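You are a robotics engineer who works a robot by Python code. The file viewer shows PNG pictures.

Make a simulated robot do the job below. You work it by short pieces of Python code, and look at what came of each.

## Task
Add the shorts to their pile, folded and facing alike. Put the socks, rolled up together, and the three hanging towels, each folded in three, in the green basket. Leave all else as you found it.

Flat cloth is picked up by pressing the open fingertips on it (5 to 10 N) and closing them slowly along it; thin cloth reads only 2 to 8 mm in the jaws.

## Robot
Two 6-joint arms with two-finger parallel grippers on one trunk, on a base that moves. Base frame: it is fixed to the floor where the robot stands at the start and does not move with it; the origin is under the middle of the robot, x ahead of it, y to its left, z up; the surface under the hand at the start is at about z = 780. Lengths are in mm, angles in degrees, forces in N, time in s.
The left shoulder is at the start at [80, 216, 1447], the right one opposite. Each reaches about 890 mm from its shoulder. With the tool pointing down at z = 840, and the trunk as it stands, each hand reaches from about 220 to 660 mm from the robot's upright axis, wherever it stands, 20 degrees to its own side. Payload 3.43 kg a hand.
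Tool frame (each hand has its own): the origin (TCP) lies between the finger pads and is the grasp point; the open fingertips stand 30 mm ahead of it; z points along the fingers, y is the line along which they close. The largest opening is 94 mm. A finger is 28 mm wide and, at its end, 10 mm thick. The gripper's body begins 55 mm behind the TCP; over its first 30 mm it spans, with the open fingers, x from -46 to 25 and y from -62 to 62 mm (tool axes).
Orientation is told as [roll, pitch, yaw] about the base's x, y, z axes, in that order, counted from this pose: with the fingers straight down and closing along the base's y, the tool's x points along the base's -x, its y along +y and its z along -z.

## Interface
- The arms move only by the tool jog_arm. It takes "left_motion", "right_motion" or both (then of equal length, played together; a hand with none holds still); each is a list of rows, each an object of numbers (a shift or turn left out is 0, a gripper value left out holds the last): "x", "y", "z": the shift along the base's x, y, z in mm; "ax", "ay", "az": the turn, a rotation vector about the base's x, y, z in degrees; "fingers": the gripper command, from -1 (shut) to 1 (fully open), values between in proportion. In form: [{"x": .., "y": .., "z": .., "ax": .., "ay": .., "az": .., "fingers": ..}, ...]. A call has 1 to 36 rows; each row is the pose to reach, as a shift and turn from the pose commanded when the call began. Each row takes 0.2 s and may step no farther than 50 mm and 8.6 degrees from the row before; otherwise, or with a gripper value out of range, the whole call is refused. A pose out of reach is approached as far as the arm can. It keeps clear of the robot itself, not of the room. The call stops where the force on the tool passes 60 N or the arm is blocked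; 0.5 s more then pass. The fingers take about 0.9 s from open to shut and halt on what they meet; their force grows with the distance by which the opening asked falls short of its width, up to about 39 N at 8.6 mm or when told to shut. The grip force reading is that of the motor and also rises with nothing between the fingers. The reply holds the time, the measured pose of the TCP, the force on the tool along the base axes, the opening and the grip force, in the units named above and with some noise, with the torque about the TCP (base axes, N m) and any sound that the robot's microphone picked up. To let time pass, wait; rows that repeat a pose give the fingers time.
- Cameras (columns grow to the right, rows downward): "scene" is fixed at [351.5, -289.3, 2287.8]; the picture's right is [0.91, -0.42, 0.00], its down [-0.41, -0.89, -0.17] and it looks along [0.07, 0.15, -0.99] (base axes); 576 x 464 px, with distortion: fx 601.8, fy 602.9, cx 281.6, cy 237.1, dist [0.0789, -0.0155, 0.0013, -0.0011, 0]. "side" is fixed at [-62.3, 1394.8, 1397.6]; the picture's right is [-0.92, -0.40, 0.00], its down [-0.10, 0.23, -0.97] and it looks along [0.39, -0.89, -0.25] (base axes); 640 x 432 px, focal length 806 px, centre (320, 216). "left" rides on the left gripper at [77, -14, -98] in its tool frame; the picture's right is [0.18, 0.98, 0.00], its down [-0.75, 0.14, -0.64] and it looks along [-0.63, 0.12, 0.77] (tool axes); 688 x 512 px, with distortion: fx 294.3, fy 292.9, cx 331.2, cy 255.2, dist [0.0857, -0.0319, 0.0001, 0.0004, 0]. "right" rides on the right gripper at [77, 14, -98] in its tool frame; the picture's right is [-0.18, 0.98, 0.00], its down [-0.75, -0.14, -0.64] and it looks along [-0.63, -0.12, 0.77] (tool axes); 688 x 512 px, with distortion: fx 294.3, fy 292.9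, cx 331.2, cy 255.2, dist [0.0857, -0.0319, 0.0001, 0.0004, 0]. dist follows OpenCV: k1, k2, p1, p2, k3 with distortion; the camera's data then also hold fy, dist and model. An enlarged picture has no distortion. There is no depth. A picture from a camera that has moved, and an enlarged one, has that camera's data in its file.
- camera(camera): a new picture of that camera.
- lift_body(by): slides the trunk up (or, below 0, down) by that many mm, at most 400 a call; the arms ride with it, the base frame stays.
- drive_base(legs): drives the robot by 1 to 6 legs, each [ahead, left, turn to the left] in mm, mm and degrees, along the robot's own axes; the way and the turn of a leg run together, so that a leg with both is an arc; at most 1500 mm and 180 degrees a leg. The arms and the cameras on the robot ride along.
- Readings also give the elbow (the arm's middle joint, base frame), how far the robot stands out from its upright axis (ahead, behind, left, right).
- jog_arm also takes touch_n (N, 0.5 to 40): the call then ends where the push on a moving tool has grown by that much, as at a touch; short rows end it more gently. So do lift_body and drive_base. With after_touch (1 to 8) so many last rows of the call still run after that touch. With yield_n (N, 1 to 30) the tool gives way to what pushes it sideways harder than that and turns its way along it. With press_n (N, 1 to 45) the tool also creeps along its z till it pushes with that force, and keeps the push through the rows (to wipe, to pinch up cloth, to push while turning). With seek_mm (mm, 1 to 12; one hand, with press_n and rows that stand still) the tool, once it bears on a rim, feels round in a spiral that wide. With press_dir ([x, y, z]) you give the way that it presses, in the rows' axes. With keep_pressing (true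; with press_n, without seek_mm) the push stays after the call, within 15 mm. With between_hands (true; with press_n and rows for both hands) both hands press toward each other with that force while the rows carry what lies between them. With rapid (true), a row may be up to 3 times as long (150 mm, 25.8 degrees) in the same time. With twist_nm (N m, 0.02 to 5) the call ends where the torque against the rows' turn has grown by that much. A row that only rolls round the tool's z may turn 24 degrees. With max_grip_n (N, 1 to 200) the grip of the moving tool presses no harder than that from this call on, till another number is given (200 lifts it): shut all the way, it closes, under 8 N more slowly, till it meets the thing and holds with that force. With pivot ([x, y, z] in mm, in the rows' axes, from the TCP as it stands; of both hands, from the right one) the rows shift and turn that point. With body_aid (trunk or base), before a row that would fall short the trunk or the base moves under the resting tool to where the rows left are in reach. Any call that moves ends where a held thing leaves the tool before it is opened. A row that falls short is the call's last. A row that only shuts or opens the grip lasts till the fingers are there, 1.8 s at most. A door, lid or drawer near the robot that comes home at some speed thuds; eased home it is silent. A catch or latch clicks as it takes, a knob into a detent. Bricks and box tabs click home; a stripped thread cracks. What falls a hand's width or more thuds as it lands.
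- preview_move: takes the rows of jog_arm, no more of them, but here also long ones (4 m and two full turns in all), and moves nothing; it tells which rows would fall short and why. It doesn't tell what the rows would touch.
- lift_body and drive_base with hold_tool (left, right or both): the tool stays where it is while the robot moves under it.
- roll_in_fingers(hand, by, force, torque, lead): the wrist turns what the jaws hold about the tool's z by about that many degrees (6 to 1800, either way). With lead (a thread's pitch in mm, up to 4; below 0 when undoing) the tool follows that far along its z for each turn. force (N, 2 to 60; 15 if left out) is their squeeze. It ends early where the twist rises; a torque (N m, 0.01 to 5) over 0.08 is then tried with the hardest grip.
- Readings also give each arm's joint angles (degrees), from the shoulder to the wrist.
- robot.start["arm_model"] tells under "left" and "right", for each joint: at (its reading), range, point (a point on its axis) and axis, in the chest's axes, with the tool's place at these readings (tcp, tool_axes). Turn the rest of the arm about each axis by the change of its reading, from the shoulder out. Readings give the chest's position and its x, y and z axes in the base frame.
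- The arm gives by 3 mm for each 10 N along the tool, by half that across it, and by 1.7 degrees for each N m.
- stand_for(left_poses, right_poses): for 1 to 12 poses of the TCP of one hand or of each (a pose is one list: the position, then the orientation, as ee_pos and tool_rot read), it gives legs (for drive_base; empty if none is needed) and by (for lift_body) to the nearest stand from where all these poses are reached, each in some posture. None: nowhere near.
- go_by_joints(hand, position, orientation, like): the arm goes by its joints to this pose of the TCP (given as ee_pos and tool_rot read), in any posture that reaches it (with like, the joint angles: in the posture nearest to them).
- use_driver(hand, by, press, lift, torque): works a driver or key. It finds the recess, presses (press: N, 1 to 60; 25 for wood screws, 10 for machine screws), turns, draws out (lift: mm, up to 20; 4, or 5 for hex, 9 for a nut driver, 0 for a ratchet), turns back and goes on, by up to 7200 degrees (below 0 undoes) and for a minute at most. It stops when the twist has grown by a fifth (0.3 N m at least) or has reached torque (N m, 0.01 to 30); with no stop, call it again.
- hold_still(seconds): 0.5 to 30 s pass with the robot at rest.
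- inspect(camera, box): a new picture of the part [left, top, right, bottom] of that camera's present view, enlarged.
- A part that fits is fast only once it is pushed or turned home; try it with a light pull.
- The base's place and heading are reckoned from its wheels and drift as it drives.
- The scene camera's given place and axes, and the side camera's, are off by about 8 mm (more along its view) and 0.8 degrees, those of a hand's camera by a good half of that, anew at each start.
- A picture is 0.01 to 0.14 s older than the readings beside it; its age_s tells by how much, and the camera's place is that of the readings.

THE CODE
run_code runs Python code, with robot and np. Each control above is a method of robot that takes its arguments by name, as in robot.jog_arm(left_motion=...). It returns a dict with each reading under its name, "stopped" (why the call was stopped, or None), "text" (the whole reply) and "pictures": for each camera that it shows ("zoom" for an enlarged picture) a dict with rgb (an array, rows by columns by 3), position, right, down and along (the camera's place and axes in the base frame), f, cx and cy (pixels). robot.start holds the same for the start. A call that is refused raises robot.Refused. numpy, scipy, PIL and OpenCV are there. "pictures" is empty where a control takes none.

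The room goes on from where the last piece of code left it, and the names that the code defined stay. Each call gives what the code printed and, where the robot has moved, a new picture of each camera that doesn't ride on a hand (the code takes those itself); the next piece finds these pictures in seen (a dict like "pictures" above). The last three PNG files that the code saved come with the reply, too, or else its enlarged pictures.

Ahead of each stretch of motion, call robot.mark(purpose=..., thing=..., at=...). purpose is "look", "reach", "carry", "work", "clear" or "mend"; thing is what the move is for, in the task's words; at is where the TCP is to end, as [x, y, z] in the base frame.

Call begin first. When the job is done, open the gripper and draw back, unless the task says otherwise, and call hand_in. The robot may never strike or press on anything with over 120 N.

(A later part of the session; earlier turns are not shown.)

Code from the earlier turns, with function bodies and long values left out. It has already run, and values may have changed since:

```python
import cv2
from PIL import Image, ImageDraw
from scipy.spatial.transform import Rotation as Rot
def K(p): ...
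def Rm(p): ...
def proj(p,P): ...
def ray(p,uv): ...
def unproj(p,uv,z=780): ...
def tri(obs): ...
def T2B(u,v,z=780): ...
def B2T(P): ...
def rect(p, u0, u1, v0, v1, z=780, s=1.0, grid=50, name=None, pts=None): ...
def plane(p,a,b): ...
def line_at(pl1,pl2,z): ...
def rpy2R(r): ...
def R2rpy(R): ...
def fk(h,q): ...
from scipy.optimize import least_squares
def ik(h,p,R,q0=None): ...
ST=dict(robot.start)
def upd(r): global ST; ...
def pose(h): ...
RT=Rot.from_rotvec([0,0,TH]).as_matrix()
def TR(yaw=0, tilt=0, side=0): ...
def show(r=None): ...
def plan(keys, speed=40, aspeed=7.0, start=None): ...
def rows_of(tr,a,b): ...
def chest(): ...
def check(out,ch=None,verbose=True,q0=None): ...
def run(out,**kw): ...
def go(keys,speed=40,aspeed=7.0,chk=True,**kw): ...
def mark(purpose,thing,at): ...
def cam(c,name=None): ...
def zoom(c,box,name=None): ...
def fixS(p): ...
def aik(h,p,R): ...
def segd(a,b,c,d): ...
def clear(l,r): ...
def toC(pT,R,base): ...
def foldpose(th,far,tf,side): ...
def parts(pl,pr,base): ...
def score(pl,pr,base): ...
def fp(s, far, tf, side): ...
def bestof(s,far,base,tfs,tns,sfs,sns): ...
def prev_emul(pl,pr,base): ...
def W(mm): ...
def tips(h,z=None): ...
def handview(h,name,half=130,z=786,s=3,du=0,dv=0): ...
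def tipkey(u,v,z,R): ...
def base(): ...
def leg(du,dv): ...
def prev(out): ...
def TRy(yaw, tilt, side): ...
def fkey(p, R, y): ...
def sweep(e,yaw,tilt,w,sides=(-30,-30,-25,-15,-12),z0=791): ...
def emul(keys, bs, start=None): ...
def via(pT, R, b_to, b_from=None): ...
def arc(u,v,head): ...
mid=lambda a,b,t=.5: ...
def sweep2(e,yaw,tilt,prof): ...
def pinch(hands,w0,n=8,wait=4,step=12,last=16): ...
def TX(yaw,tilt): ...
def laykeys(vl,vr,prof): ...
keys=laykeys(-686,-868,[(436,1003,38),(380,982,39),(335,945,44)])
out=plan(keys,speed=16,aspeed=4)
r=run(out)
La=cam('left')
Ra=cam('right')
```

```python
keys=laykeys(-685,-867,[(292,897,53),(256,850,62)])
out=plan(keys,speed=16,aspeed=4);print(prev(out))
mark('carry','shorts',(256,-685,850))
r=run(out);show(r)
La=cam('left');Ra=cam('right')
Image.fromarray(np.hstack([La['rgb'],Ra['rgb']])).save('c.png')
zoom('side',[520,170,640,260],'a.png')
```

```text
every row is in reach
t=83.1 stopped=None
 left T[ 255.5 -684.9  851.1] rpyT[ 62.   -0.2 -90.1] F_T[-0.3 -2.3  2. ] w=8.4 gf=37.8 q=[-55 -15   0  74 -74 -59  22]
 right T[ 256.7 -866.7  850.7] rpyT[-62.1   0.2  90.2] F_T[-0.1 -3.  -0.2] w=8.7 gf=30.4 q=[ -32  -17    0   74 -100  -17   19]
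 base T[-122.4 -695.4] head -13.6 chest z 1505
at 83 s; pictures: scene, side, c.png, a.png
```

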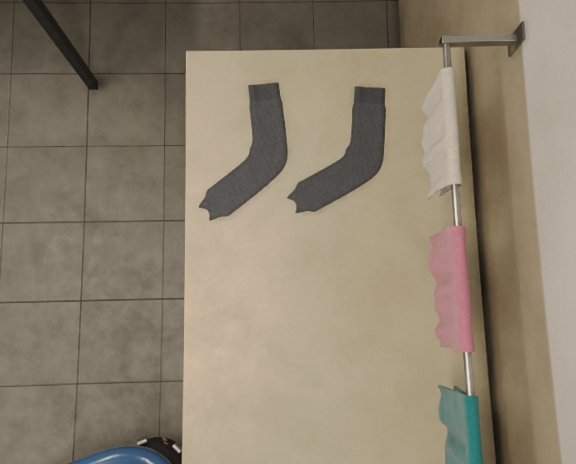

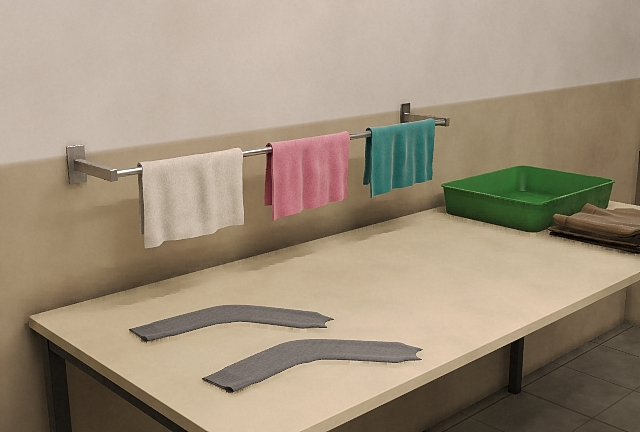

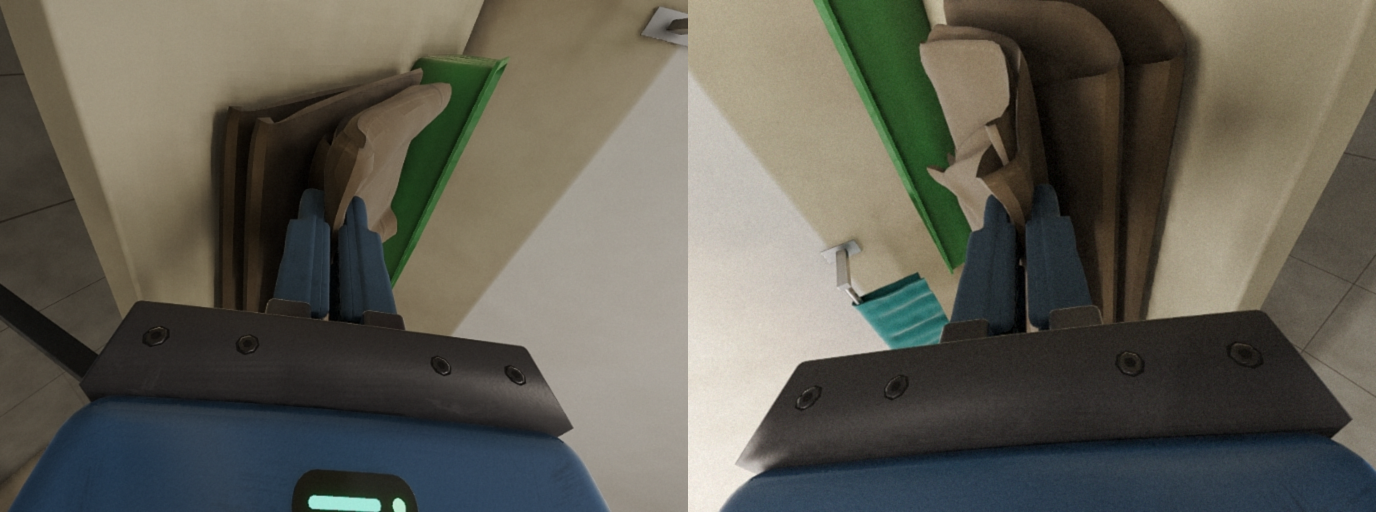

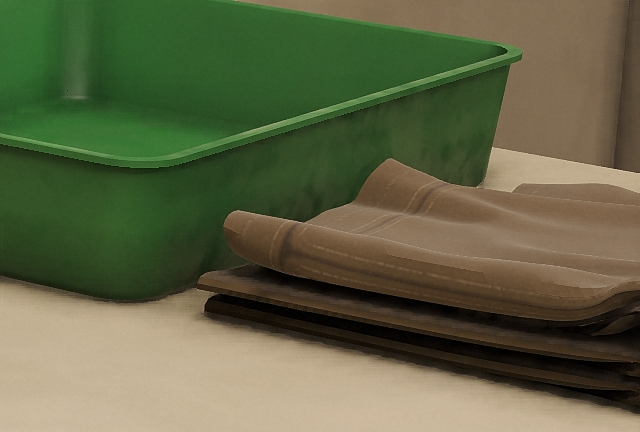

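```python
def lk(vl,vr,prof):
    return {'left':[((u,vl,z),TX(-90,t),f,n) for u,z,t,f,n in prof],'right':[((u,vr,z),TX(90,t),f,n) for u,z,t,f,n in prof]}
keys=lk(-685,-867,[(252,857,60,W(34),3),(218,880,52,W(40),3),(240,960,32,W(50),3),(330,1020,15,W(60),3)])
out=plan(keys,speed=30,aspeed=5);check(out);print(prev(out))
```

```text
left rows 14 ik err max 0.0 at 1 qmin [-61. -23.   0.  73. -74. -98. -59.] qmax [-20.  -4.   0. 118.  -8. -59.  22.] elbow zmin 1141
right rows 14 ik err max 0.0 at 12 qmin [ -35.  -25.    0.   74. -100.  -95.  -82.] qmax [-22.   4.   0. 114.  -2. -16.  19.] elbow zmin 1141
arm-arm min 182 at 0
every row is in reach
at 83 s; pictures: scene, side
```

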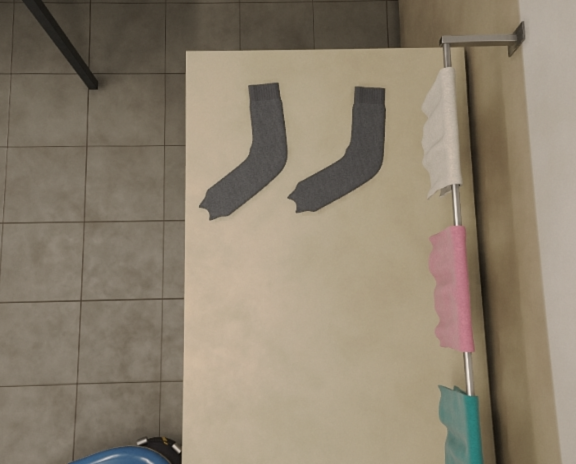

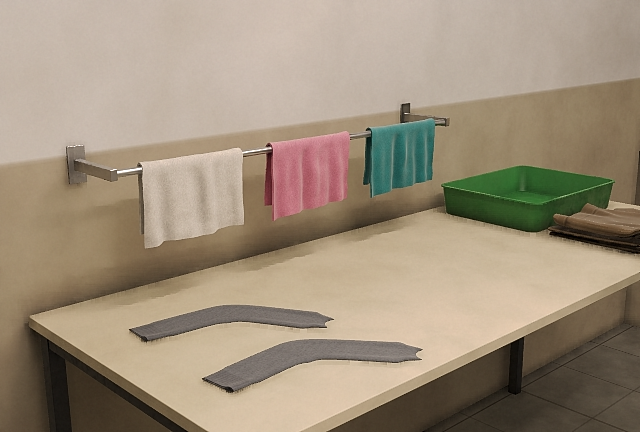

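```python
keys['left'][-1]=((310,-650,1020),TR(-35,6),W(70),3);keys['right'][-1]=((310,-890,1020),TR(35,6),W(70),3)
out=plan(keys,speed=30,aspeed=7);print(prev(out))
mark('clear','shorts',(310,-650,1020))
r=run(out);show(r)
La=cam('left');Ra=cam('right')
Image.fromarray(np.hstack([La['rgb'],Ra['rgb']])).save('c.png')
zoom('side',[520,170,640,260],'a.png')
a=rect(La,180,650,-1000,-560,z=825,s=1.6,grid=20);b=rect(Ra,180,650,-1000,-560,z=825,s=1.6,grid=20)
Image.fromarray(np.hstack([np.array(a),np.array(b)])).save('b.png')
```

```text
every row is in reach
t=87.3 stopped=None
 left T[ 310.1 -649.3 1019.3] rpyT[  3.4  -4.8 -35. ] F_T[-1.4  0.2  1. ] w=70.3 gf=0.0 q=[ -13   -4    0  116   -3 -106   -9]
 right T[ 309.8 -890.4 1020.6] rpyT[-3.3 -4.9 35. ] F_T[ 0.4 -2.1  0.2] w=69.9 gf=0.0 q=[ -19    6    0  104    0 -105  -30]
 base T[-122.3 -695.3] head -13.6 chest z 1505
at 87 s; pictures: scene, side, c.png, a.png, b.png
```

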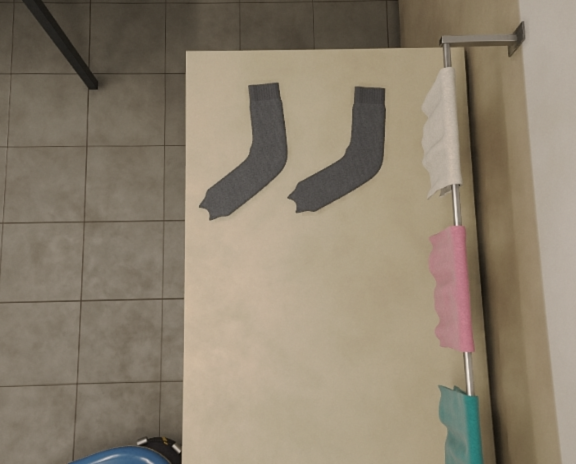

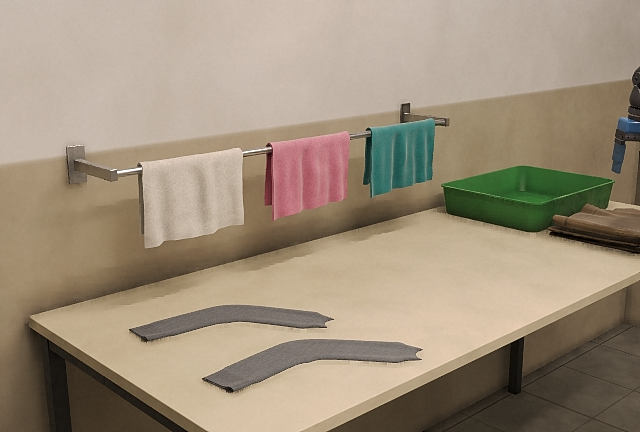

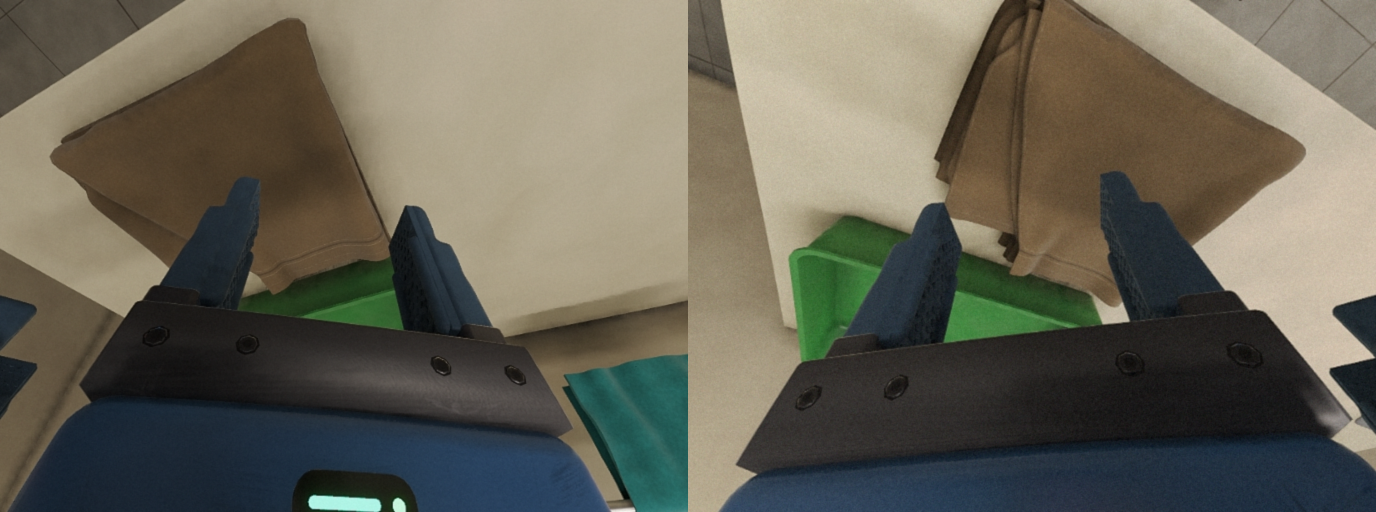

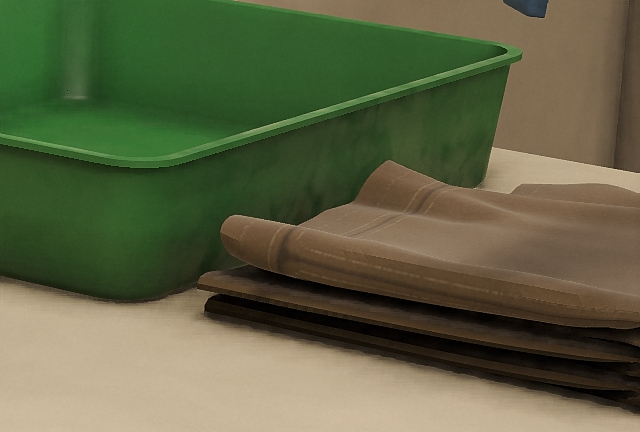

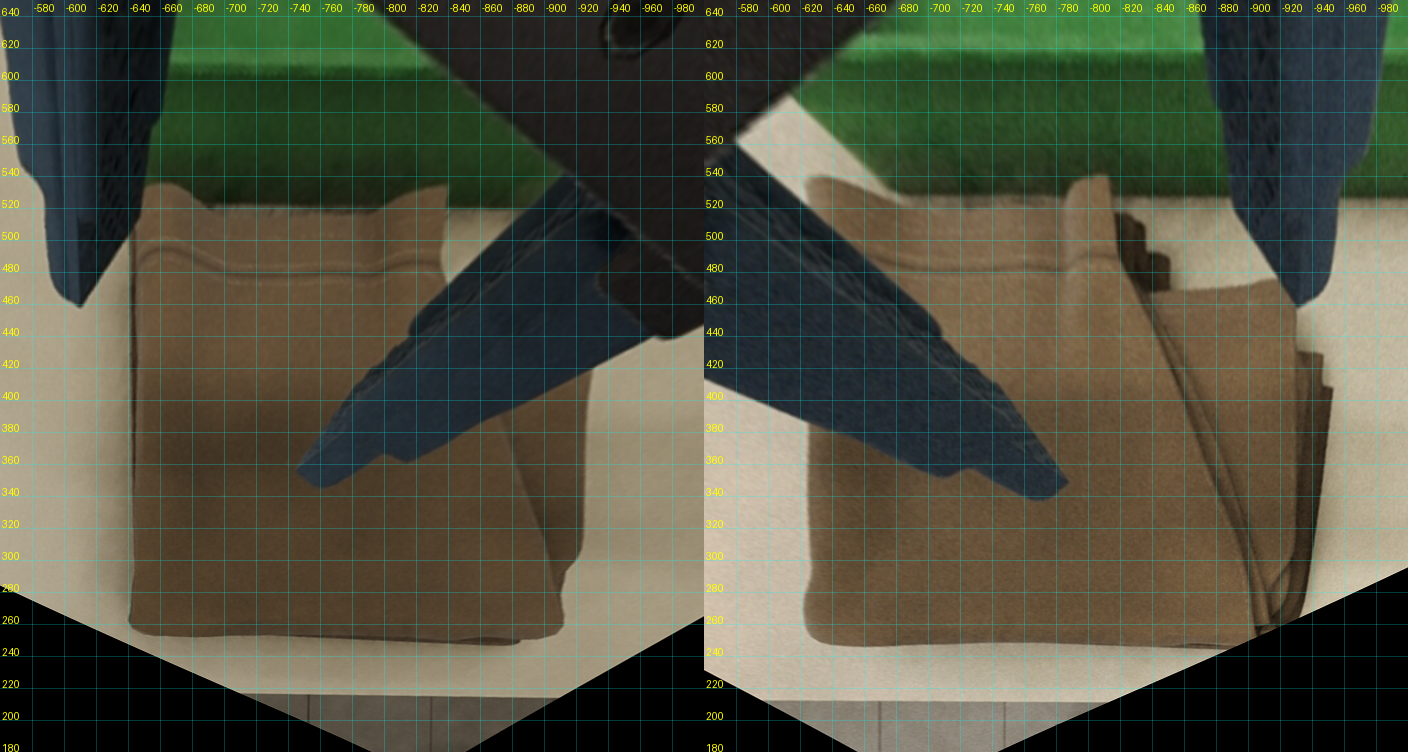

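```python
LB=La;RB=Ra
Zs=fixS(zoom('scene',[180,60,400,236]))
im=rect(Zs,200,800,140,660,z=784,s=1.8,grid=20,name='a.png')
def maskT(p,u0,u1,v0,v1,z,fn,s=1.):
    a=np.array(rect(p,u0,u1,v0,v1,z=z,s=s,grid=0)).astype(float);m=fn(a).astype(np.uint8)
    m=cv2.morphologyEx(m,cv2.MORPH_OPEN,np.ones((3,3),np.uint8))
    cs,_=cv2.findContours(m,cv2.RETR_EXTERNAL,cv2.CHAIN_APPROX_NONE)
    cs=sorted(cs,key=cv2.contourArea,reverse=True)
    return [np.c_[u1-(c[:,0,1]+.5)/s,v1-(c[:,0,0]+.5)/s] for c in cs if cv2.contourArea(c)>500*s*s]
cs=maskT(Zs,225,780,160,630,784,lambda a:a.mean(2)<105)
cs=sorted(cs[:2],key=lambda c:c[:,0].mean());CA,CB=cs
from scipy.spatial import cKDTree
def icp(src,dst,ang=0):
    t=cKDTree(dst);R=np.array([[np.cos(ang),-np.sin(ang)],[np.sin(ang),np.cos(ang)]]);T=dst.mean(0)-R@src.mean(0)
    for _ in range(60):
        d,i=t.query(src@R.T+T);a=src-src.mean(0);b=dst[i]-dst[i].mean(0);Uu,_,Vt=np.linalg.svd(a.T@b);R=(Uu@Vt).T;T=dst[i].mean(0)-R@src.mean(0)
    return R,T,d.mean()
Rba,Tba,e=icp(CB,CA);print(np.degrees(np.arctan2(Rba[1,0],Rba[0,0])),Tba,e)
for c in cs: print(np.round(cv2.approxPolyDP(c.astype(np.float32).reshape(-1,1,2),4,True)[:,0]).astype(int).tolist())
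zoom('side',[120,290,430,400],'b.png')
```

```text
9.919269428659392 [-178.08914671 -100.24200726] 0.5151935293173256
[[454, 552], [374, 544], [384, 382], [364, 340], [268, 262], [248, 218], [272, 206], [276, 184], [324, 196], [424, 276], [468, 326], [476, 378]]
[[734, 534], [656, 538], [640, 386], [612, 342], [500, 276], [474, 244], [494, 228], [496, 202], [546, 204], [660, 268], [708, 306], [726, 352]]
at 87 s; pictures: a.png, b.png
```

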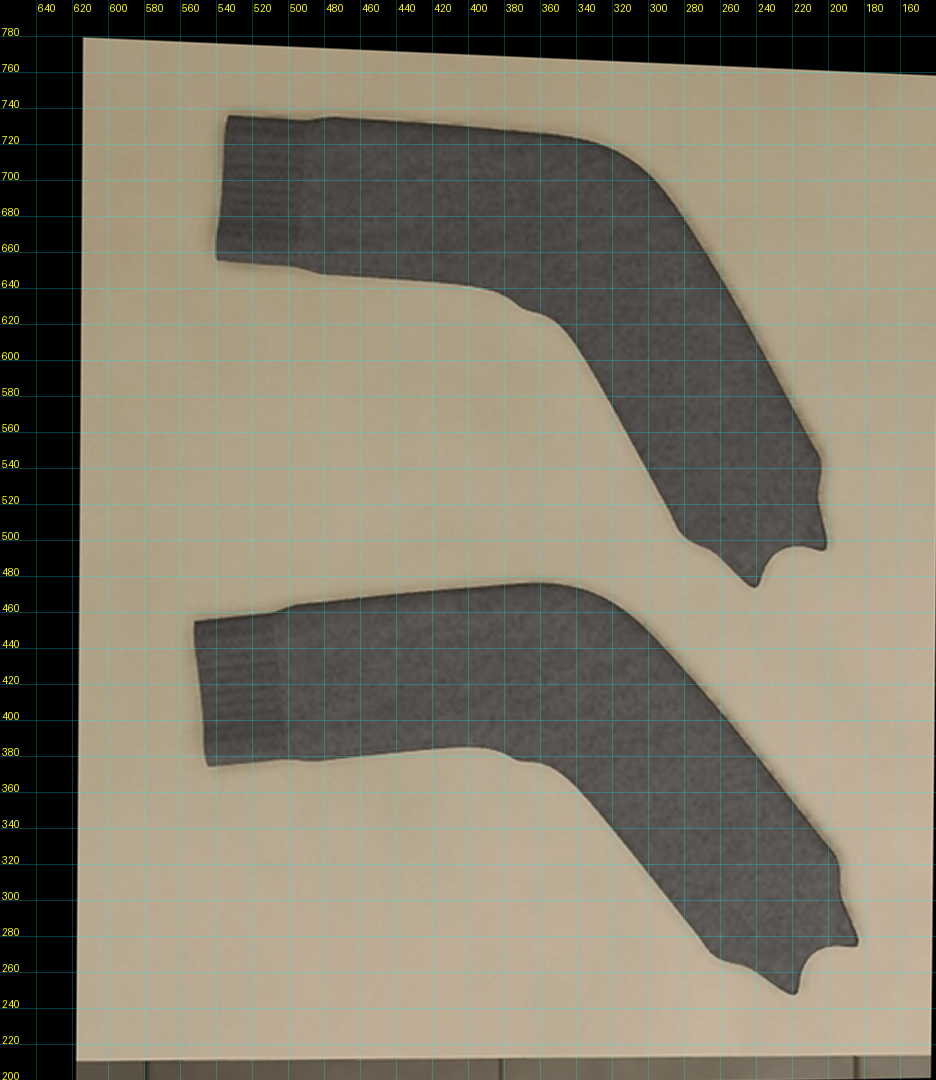

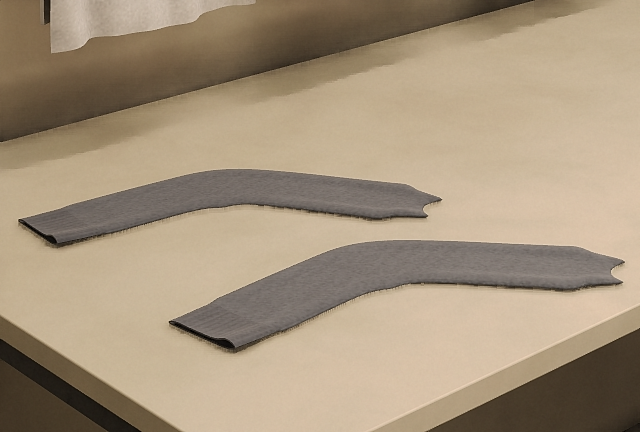

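```python
mark('reach','socks',(690,455,865))
r=upd(robot.drive_base(legs=[arc(0,270,0)]));show(r)
r=upd(robot.lift_body(by=-165));show(r)
gB={'left':((690,455),-94),'right':((570,262),27.7)}
keys={h:[((*gB[h][0],862),TR(gB[h][1],3),W(56))] for h in gB}
out=plan(keys,aspeed=8);check(out);print(prev(out))
r=run(out);show(r)
La=handview('left','a.png',half=120,z=785,s=2.5,du=-30,dv=-40);Ra=handview('right','b.png',half=140,z=785,s=2.5,du=-20)
```

```text
t=93.4 stopped=None
 left T[ 401.   400.  1019.8] rpyT[  3.5  -4.8 -21.4] F_T[-0.7 -0.8  0.1] w=70.3 gf=0.1 q=[ -13   -4    0  116   -3 -106   -9]
 right T[ 457.4  166.  1020. ] rpyT[-3.3 -4.9 48.8] F_T[ 1.3 -2.6 -0.1] w=69.9 gf=0.1 q=[ -19    6    0  104    0 -104  -30]
 base T[ -7.4 252.4] head 0.1 chest z 1505
t=96.0 stopped=None
 left T[400.5 401.2 855.7] rpyT[  3.5  -4.8 -21.4] F_T[-1.8  0.8  1. ] w=70.3 gf=0.0 q=[ -13   -4    0  116   -3 -107   -9]
 right T[456.9 167.4 855.7] rpyT[-3.4 -4.9 48.8] F_T[ 2.3 -1.5 -1.6] w=69.9 gf=0.0 q=[ -19    6    0  104    0 -104  -30]
 base T[ -7.6 252.7] head 0.1 chest z 1340
left rows 10 ik err max 0.0 at 1 qmin [ -13.   -4.    0.   37.   -3. -107.  -93.] qmax [ -1.  48.   0. 116.  -0. -83.  -9.] elbow zmin 976
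right rows 10 ik err max 0.0 at 9 qmin [ -25.    6.    0.   69.   -1. -104.  -30.] qmax [-19.  31.   0. 104.  -1. -97.  -3.] elbow zmin 984
arm-arm min 198 at 10
every row is in reach
t=98.8 stopped=None
 left T[690.2 455.2 861.1] rpyT[  2.9   0.2 -94. ] F_T[-0.7 -0.9 -0.1] w=56.2 gf=0.0 q=[ -2  48   0  37   0 -83 -93]
 right T[570.4 261.6 861.5] rpyT[-1.5 -2.4 27.9] F_T[ 1.  -1.7  0. ] w=55.9 gf=0.1 q=[-25  31   0  69  -1 -97  -3]
 base T[ -7.6 252.6] head 0.1 chest z 1340
at 99 s; pictures: scene, side, a.png, b.png
```

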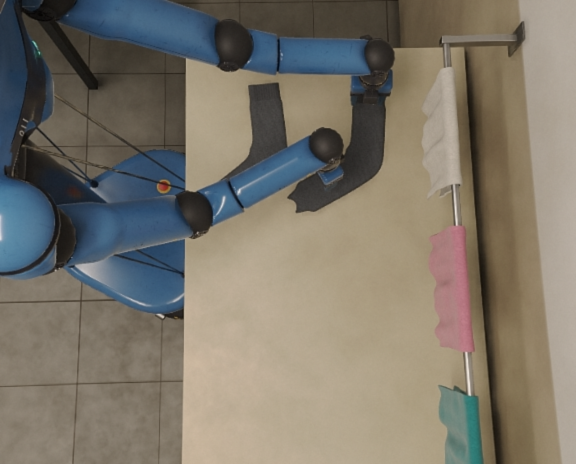

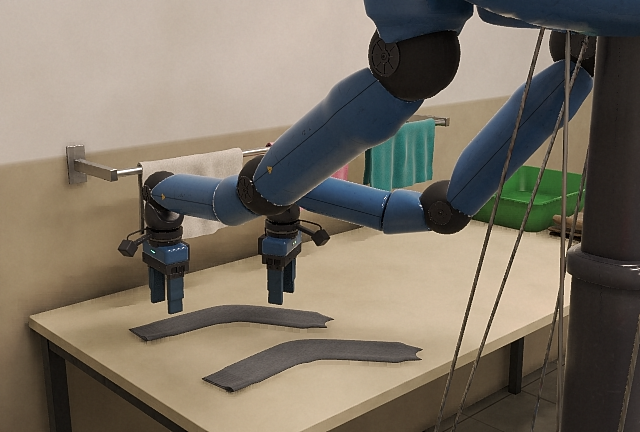

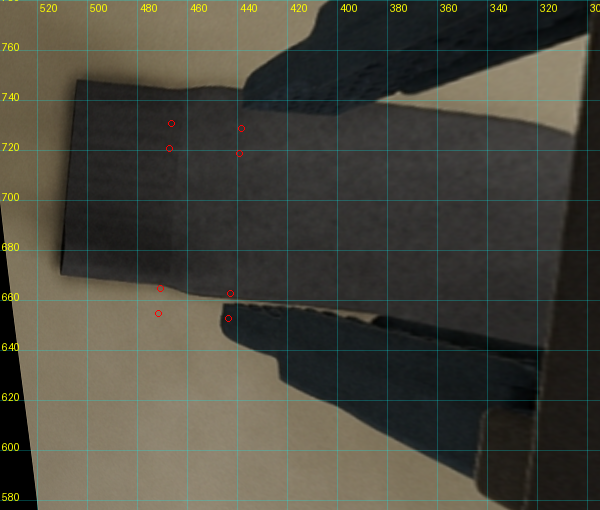

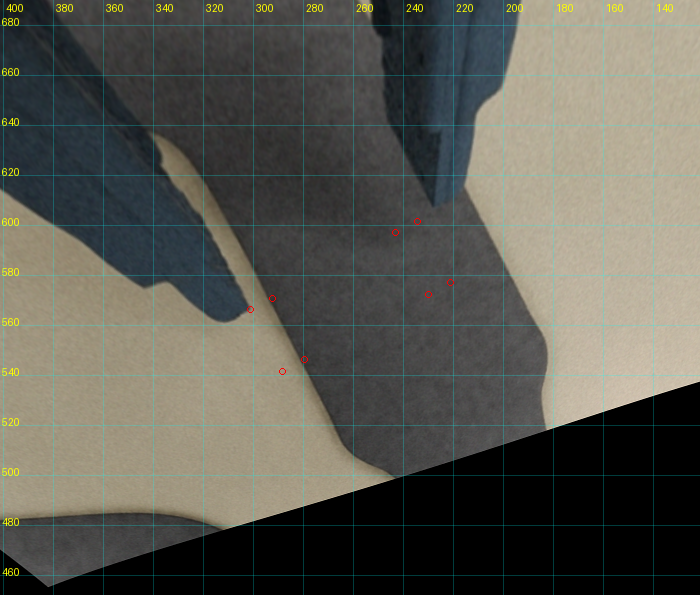

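```python
mark('reach','socks',(701,428,820))
r=upd(robot.drive_base(legs=[leg(42,0)],hold_tool='both'));show(r)
gB={'left':((701,428),-94.5),'right':((577,245),27.7)}
keys={h:[((*gB[h][0],819),TR(gB[h][1],0),W(56))] for h in gB}
out=plan(keys,speed=20);check(out);print(prev(out))
r=run(out);show(r)
La=handview('left','a.png',half=120,z=785,s=2.5,du=-30,dv=-40);Ra=handview('right','b.png',half=140,z=785,s=2.5,du=-20)
```

```text
t=100.5 stopped=None
 left T[688.5 454.2 861.6] rpyT[  2.9   0.2 -94.1] F_T[-1.7 -2.3 -1.3] w=56.2 gf=0.0 q=[ -2  37   0  58   0 -92 -93]
 right T[568.  261.4 861.6] rpyT[-1.5 -2.5 27.8] F_T[ 2.1 -0.9 -0.2] w=55.9 gf=0.0 q=[ -27   24    0   80   -2 -102   -1]
 base T[ 30.8 250.6] head 0.1 chest z 1340
left rows 3 ik err max 0.0 at 0 qmin [ -4.  37.   0.  34.  -0. -92. -93.] qmax [ -2.  46.   0.  58.   0. -80. -91.] elbow zmin 1074
right rows 3 ik err max 0.0 at 2 qmin [ -27.   24.    0.   70.   -1. -101.   -4.] qmax [-24.  26.   0.  80.   0. -96.  -1.] elbow zmin 1025
arm-arm min 194 at 3
every row is in reach
t=101.6 stopped=None
 left T[701.7 427.6 818.8] rpyT[ -0.1   0.1 -94.6] F_T[-0.6  0.2  0.3] w=56.2 gf=0.1 q=[ -4  46   0  35   0 -81 -90]
 right T[577.4 245.1 818.3] rpyT[-0.1  0.  27.9] F_T[ 2.  -0.8 -0.2] w=55.9 gf=0.1 q=[-24  26   0  70   0 -96  -4]
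 base T[ 31.2 250.5] head 0.1 chest z 1340
at 102 s; pictures: scene, side, a.png, b.png
```

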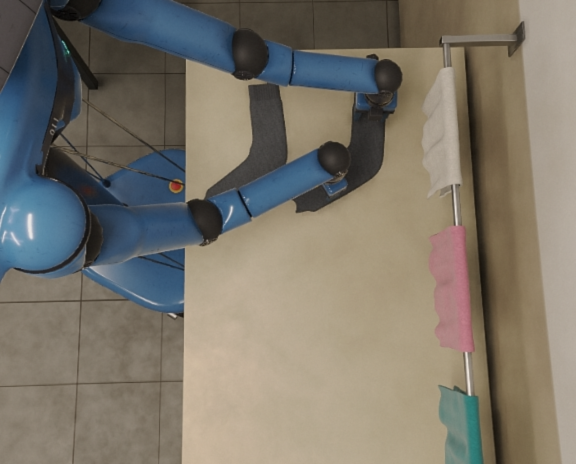

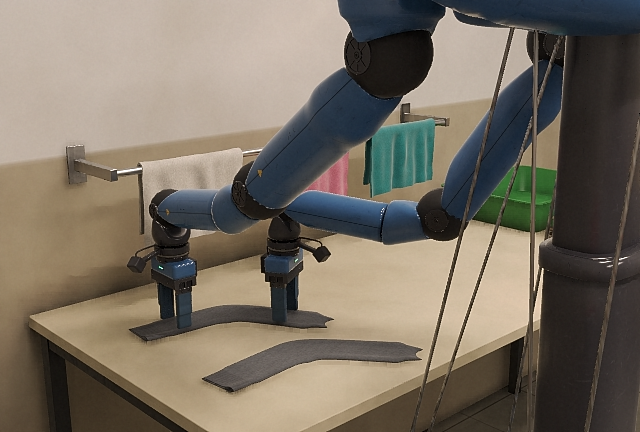

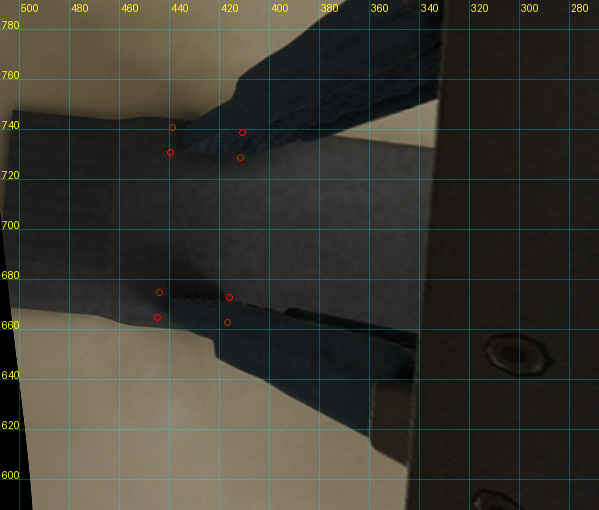

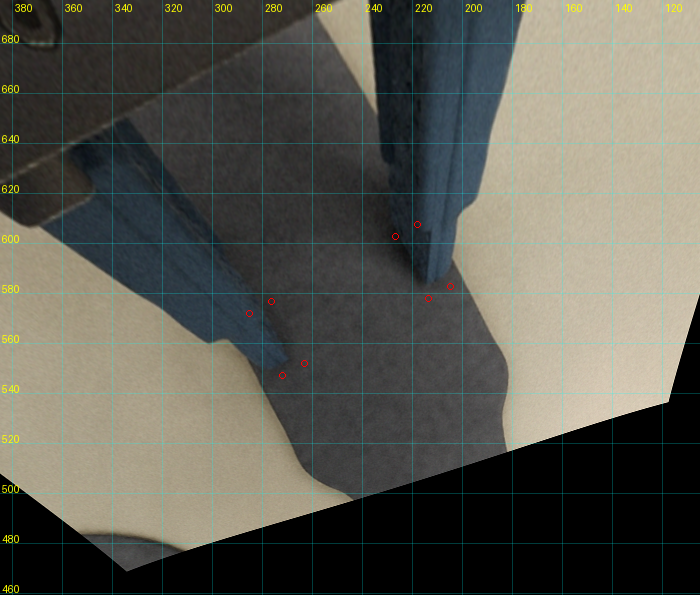

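```python
mark('work','socks',(701,428,812))
r=pinch(['left','right'],56,n=7,step=13,last=17)
# scene -> present odometry frame (from the hand cameras)
def s2o(p):
    p=np.array(p,float);t=np.clip((p[1]-240)/(535-240),0,1);return p+(1-t)*np.array([7,-18])+t*np.array([13,-30])
def o2s(p): 
    p=np.array(p,float);return p-(s2o(p+[-10,24])-(p+[-10,24]))
tA={h:(s2o(Rba@o2s(gB[h][0])+Tba),gB[h][1]+9.9) for h in gB};print(tA)
keys={h:[((gB[h][0][0]-10,gB[h][0][1],850),TR(gB[h][1],2),-1,2),((tA[h][0][0]+25,tA[h][0][1],868),TR(tA[h][1],3),-1)] for h in gB}
out=plan(keys,speed=30);check(out);print(prev(out))
mark('carry','socks',keys['left'][-1][0])
r=run(out);show(r)
La=handview('left','a.png',half=150,z=785,s=2.2,du=-50,dv=-40);Ra=handview('right','b.png',half=150,z=785,s=2.2,du=-30)
zoom('side',[130,230,450,410],'c.png')
```

```text
t=115.0 stopped=None
 left T[702.9 427.6 811.8] rpyT[  0.    0.1 -94.6] F_T[-0.4  0.9  6.5] w=4.9 gf=6.8 q=[ -4  48   0  30   0 -77 -91]
 right T[578.2 245.7 812.2] rpyT[-0.2  0.  27.9] F_T[ 0.2 -2.2  7.8] w=3.8 gf=39.1 q=[-24  26   0  68   0 -94  -4]
 base T[ 31.1 250.6] head 0.1 chest z 1340
{'left': (array([434.58006283, 439.18255339]), -84.6), 'right': (array([344.66910657, 239.34010317]), 37.6)}
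left rows 10 ik err max 0.0 at 9 qmin [  -5.   -0.    0.   29.   -0. -111.  -91.] qmax [ -4.  48.   0. 114.  -0. -77. -80.] elbow zmin 978
right rows 10 ik err max 0.0 at 4 qmin [ -39.   -3.    0.   68.   -2. -112.   -5.] qmax [-24.  26.   0. 118.  -0. -94.   1.] elbow zmin 976
arm-arm min 192 at 1
every row is in reach
t=118.1 stopped=None
 left T[458.3 439.5 863.8] rpyT[  3.   -0.4 -84.6] F_T[ 0.6 -1.3 -0.4] w=4.9 gf=6.1 q=[  -5   -1    0  114    0 -110  -80]
 right T[368.1 239.3 863.7] rpyT[-1.6 -2.4 37.3] F_T[ 0.8 -0.8  0.5] w=3.8 gf=38.9 q=[ -39   -4    0  118   -2 -111    2]
 base T[ 31.  250.6] head 0.1 chest z 1340
at 119 s; pictures: scene, side, a.png, b.png, c.png
```

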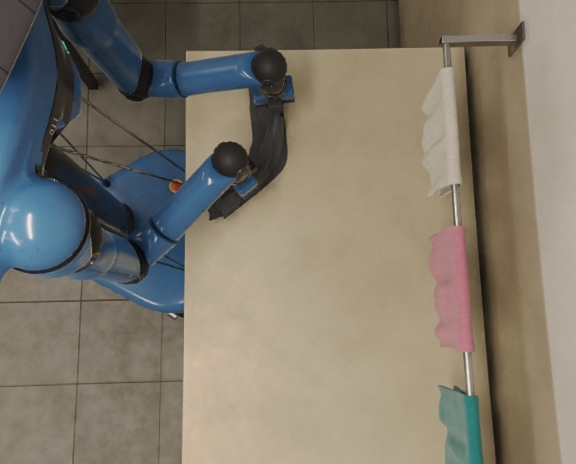

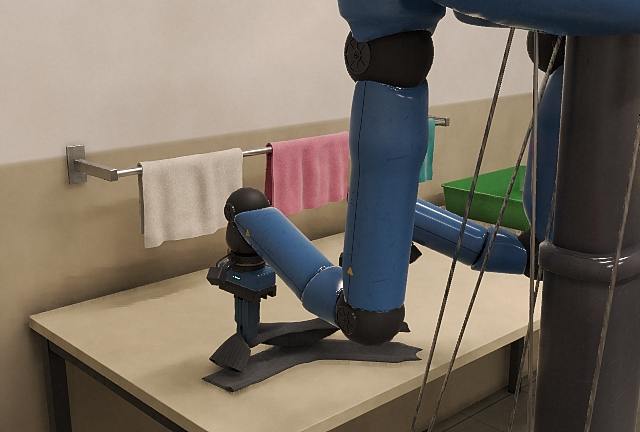

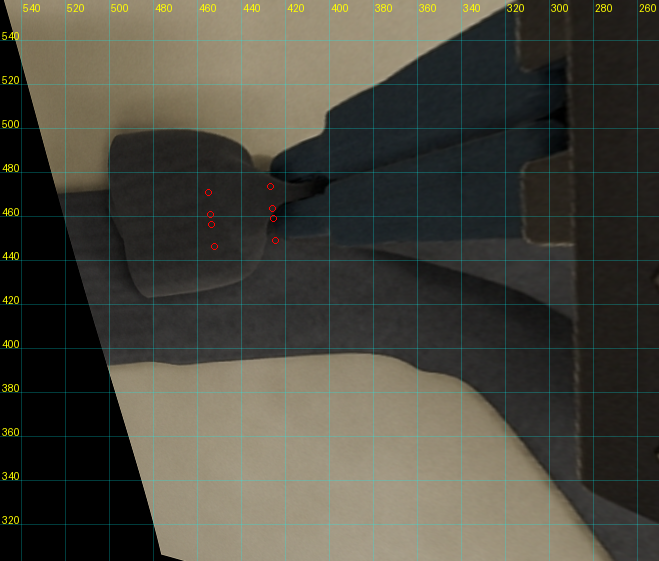

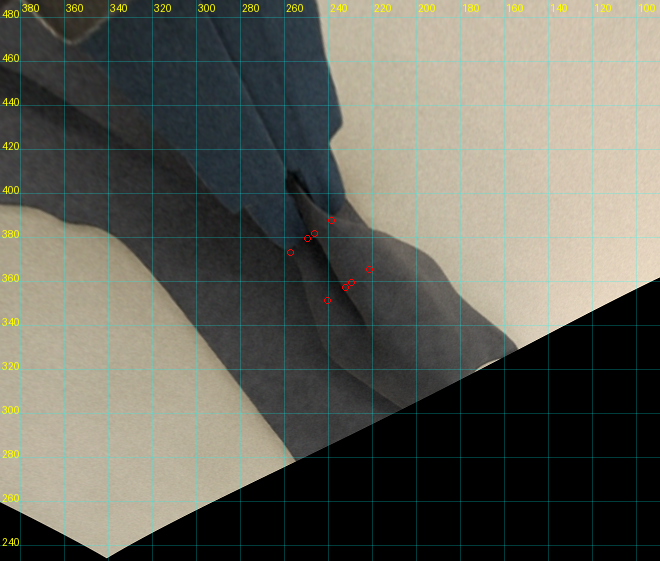

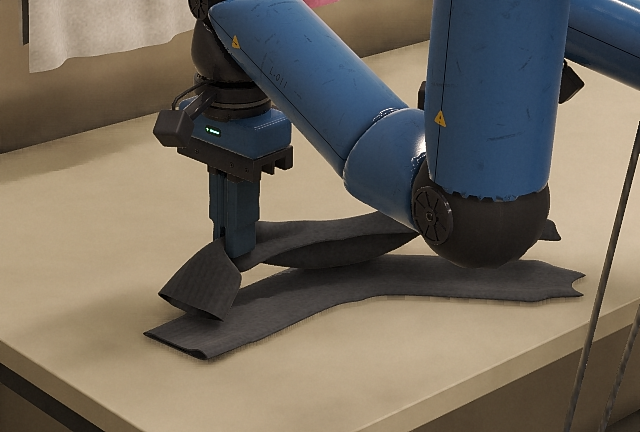

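```python
Rl=TR(-84.6,0,18);Rr=TR(37.6,0,0)
keys={'left':[(tipkey(424,424,826,Rl),Rl,-1,3),(tipkey(437,438,792,TR(-84.6,0,12)),TR(-84.6,0,12),-1,4)],
      'right':[((330,226,854),Rr,-1,3),((344,240,819),Rr,-1,4)]}
out=plan(keys,speed=15);check(out);print(prev(out))
mark('carry','socks',keys['left'][-1][0])
r=run(out);show(r)
zoom('side',[130,260,450,410],'a.png')
keys={'left':[((437,438,819),TR(-84.6,0,0),W(30),2),(None,None,W(56),2),((432,455,865),TR(-84.6,0,0),W(56),3)],
      'right':[((344,240,819),Rr,W(30),2),(None,None,W(56),2),((350,235,865),TR(37.6,3),W(56),3)]}
mark('clear','socks',keys['left'][-1][0])
r=go(keys,speed=20);show(r)
La=handview('left','b.png',half=150,z=787,s=2.2,du=-30,dv=-40)
zoom('side',[130,260,450,410],'c.png')
```

```text
left rows 7 ik err max 0.4 at 3 qmin [ -21.   -3.    0.  108.  -19. -115.  -80.] qmax [  -5.   -1.    0.  115.   -0. -107.  -71.] elbow zmin 976
right rows 7 ik err max 0.0 at 2 qmin [ -41.   -9.    0.  112.   -2. -112.    1.] qmax [ -39.   -4.    0.  121.   -0. -105.    4.] elbow zmin 976
arm-arm min 151 at 3
every row is in reach
t=121.0 stopped=None
 left T[437.1 432.5 820.8] rpyT[  1.3  11.8 -84.1] F_T[-0.8 -1.  -0.2] w=4.9 gf=6.4 q=[ -14   -3    0  108  -12 -107  -74]
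 right T[344.7 240.4 819. ] rpyT[-0.1  0.  37.7] F_T[ 0.7 -1.1  0.3] w=3.8 gf=39.1 q=[ -41   -7    0  112    0 -105    4]
 base T[ 31.1 250.6] head 0.1 chest z 1340
t=123.9 stopped=None
 left T[431.  454.6 865.6] rpyT[  0.1   0.1 -84.8] F_T[-1.2  0.4 -1.1] w=55.9 gf=0.0 q=[  -3   -4    0  118    0 -114  -82]
 right T[350.4 234.1 864.8] rpyT[-1.8 -2.3 37.6] F_T[ 2.1 -2.   0.1] w=55.9 gf=0.0 q=[ -41   -7    0  120   -2 -112    2]
 base T[ 31.1 250.6] head 0.1 chest z 1340
at 124 s; pictures: scene, side, a.png, b.png, c.png
```

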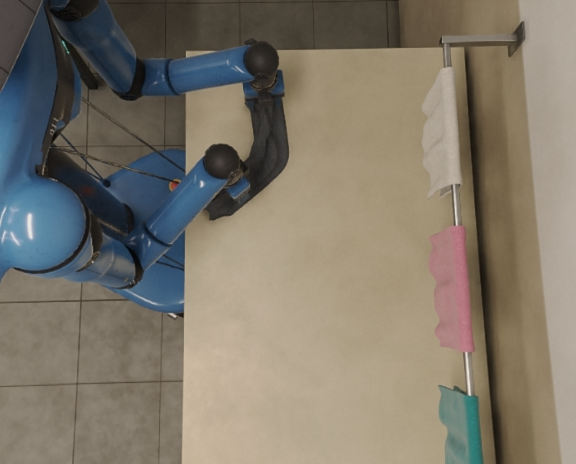

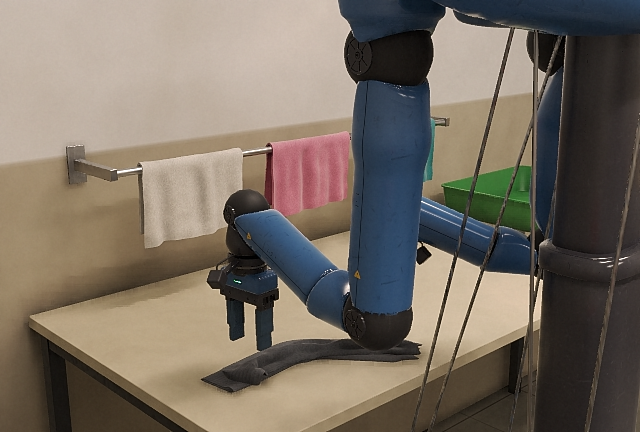

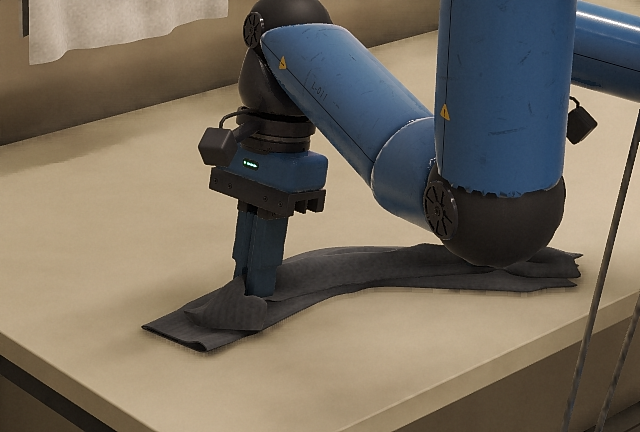

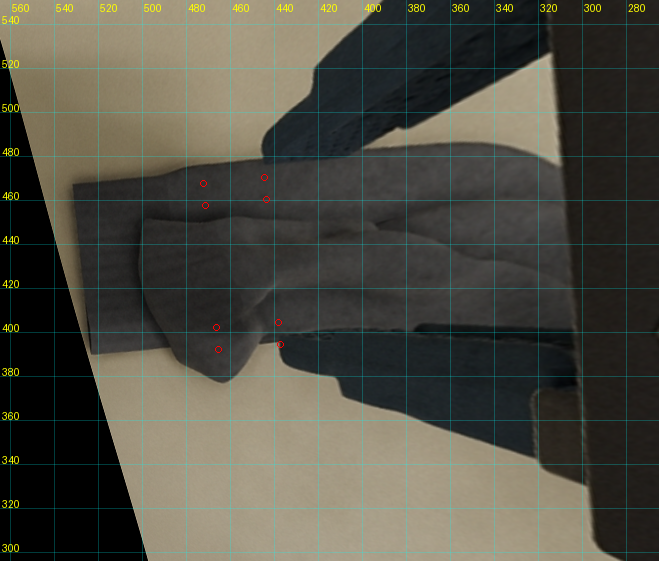

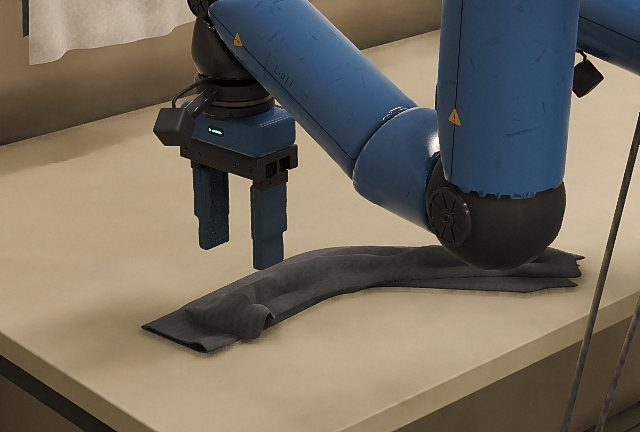

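```python
def bright(p,g=0.6):
    a=p['rgb'].astype(float)/255;return (255*a**g).astype(np.uint8)
a=zoom('side',[190,335,300,405]);b=zoom('left',[200,20,460,230]);c=cam('right')
Image.fromarray(bright(a)).save('a.png');Image.fromarray(bright(b)).save('b.png')
d=zoom('scene',[190,70,310,230])
Image.fromarray(np.hstack([bright(c)[:461],bright(d)])).save('c.png')
```

```text
at 124 s; pictures: a.png, b.png, c.png
```

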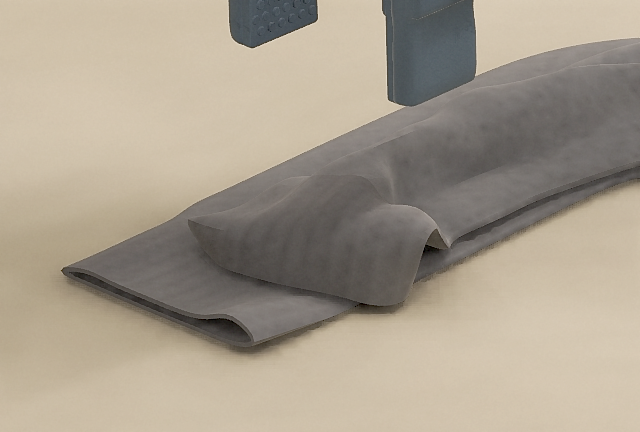

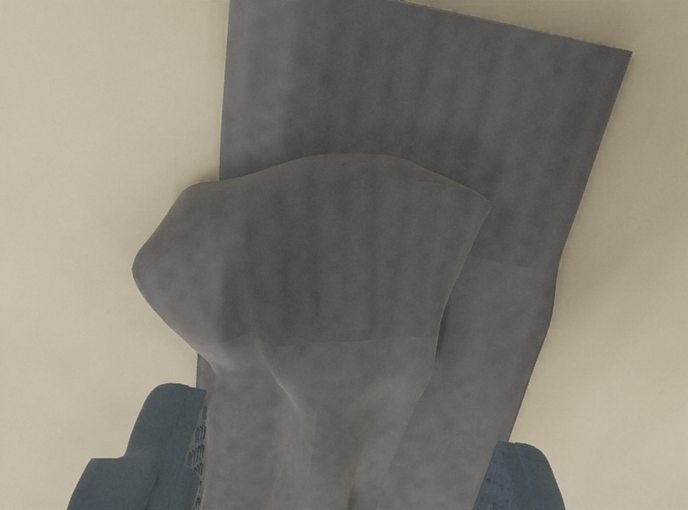

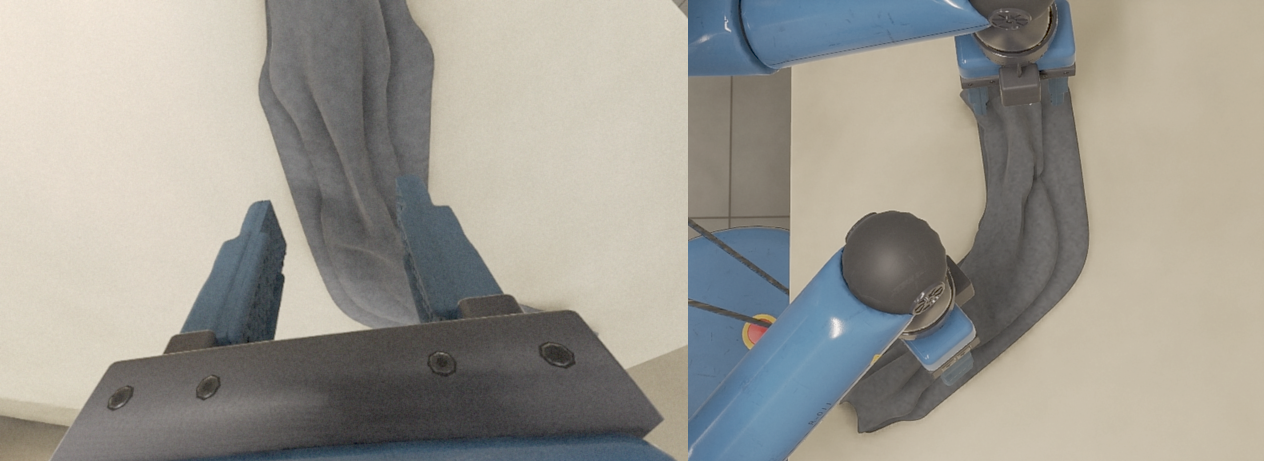

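```python
c,A=chest()
for h in('left','right'):
    p,R,_=fk(h,ST[h+'_joint angles']);pm,Rm_=pose(h)
    print(h,np.round(c+A@p-pm,1),np.round(Rot.from_matrix(A@R@Rm_.T).as_rotvec(degrees=True),2))
def rik(h,pT,w,q0=None,ch=None):
    c,A=ch or chest();pc=A.T@(T2B(*pT)-c);q=np.array(ST[h+'_joint angles'] if q0 is None else q0,float);q[4:]=w
    def f(x):
        q[[0,1,3]]=x;return fk(h,q)[0]-pc
    s=least_squares(f,q[[0,1,3]].copy());f(s.x);return q.copy()
def jtraj(h,qs,fs,ch=None):
    c,A=ch or chest();P=[];Rs=[]
    for q in qs:
        p,R,_=fk(h,q);P.append(c+A@p);Rs.append(A@R)
    return np.array(P),Rot.from_matrix(np.array(Rs)),np.array(fs,float)
def axinfo(R):
    z=(RT.T@R)[:,2];y=(RT.T@R)[:,1];x=(RT.T@R)[:,0]
    return 'az %.0f pitch %.0f y%s x%s'%(np.degrees(np.arctan2(z[1],z[0])),np.degrees(np.arcsin(z[2])),np.round(y,2),np.round(x,2))
ch2=(c+[0,0,110],A)
q=[20,0,0,70,0,0,0]
for a in np.linspace(0,1,9):
    q=rik('right',(560,200,900),(-158+316*a,-9,-168+336*a),q,ch2);p,R,_=fk('right',q);print(np.round(q),axinfo(A@R))
```

```text
left [-0.4 -0.1 -0.1] [-0.03  0.   -0.04]
right [-0.1  0.5  0.3] [0.06 0.01 0.1 ]
[ -21.   -7.    0.   77. -158.   -9. -168.] az 18 pitch -12 y[-0.15  0.83  0.53] x[-0.33  0.47 -0.82]
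[ -23.   -8.    0.   79. -118.   -9. -126.] az 15 pitch -14 y[ 0.32 -0.32  0.89] x[-0.15  0.91  0.38]
[-24.  -8.   0.  82. -79.  -9. -84.] az 15 pitch -18 y[ 0.17 -0.96 -0.24] x[ 0.35 -0.17  0.92]
[-22.  -8.   0.  84. -40.  -9. -42.] az 16 pitch -21 y[-0.37  0.01 -0.93] x[ 0.24 -0.96 -0.11]
[-20.  -8.   0.  85.   0.  -9.   0.] az 20 pitch -22 y[-0.34  0.94 -0.  ] x[-0.36 -0.13 -0.93]
[-17.  -8.   0.  84.  40.  -9.  42.] az 24 pitch -21 y[0.28 0.25 0.93] x[-0.44  0.89 -0.11]
[-16.  -8.   0.  82.  79.  -9.  84.] az 25 pitch -18 y[ 0.48 -0.84  0.24] x[0.16 0.35 0.92]
[-16.  -8.   0.  79. 118.  -9. 126.] az 25 pitch -14 y[-0.04 -0.45 -0.89] x[ 0.47 -0.79  0.38]
[-18.  -7.   0.  77. 158.  -9. 168.] az 22 pitch -12 y[-0.42  0.74 -0.53] x[ 0.05 -0.57 -0.82]
at 124 s; pictures: none, as the robot has not moved
```

```python
keys={'left':[((426,486,856),TR(5,0),W(58)),((426,486,822),TR(5,0),W(58),3)],
      'right':[((450,170,885),TR(25,25),W(70)),((470,160,890),TR(22,32),W(70),3)]}
out=plan(keys,aspeed=8);check(out);print(prev(out))
mark('reach','socks',(426,486,822))
r=run(out);show(r)
La=handview('left','a.png',half=100,z=787,s=3,du=-10)
a=zoom('side',[170,300,320,405]);Image.fromarray(bright(a)).save('b.png')
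```

```text
left rows 15 ik err max 0.0 at 11 qmin [  -3.   -6.    0.  112.   -0. -114.  -82.] qmax [   3.   -4.    0.  118.   -0. -106.    2.] elbow zmin 976
right rows 15 ik err max 0.0 at 0 qmin [ -41.  -11.    0.  120.  -14. -111.   -1.] qmax [-26.  -7.   0. 123.  -2. -83.   3.] elbow zmin 976
arm-arm min 224 at 0
every row is in reach
t=127.4 stopped=None
 left T[426.3 485.5 821.6] rpyT[0.  0.1 5.1] F_T[-1.2  0.3  1. ] w=58.9 gf=0.1 q=[   3   -6    0  112    0 -106    2]
 right T[469.8 159.8 890.4] rpyT[-13.3 -29.3  25.5] F_T[ 1.5 -2.4 -0.9] w=69.9 gf=0.0 q=[-26 -10   0 123 -14 -84   2]
 base T[ 31.1 250.6] head 0.1 chest z 1340
at 127 s; pictures: scene, side, a.png, b.png
```

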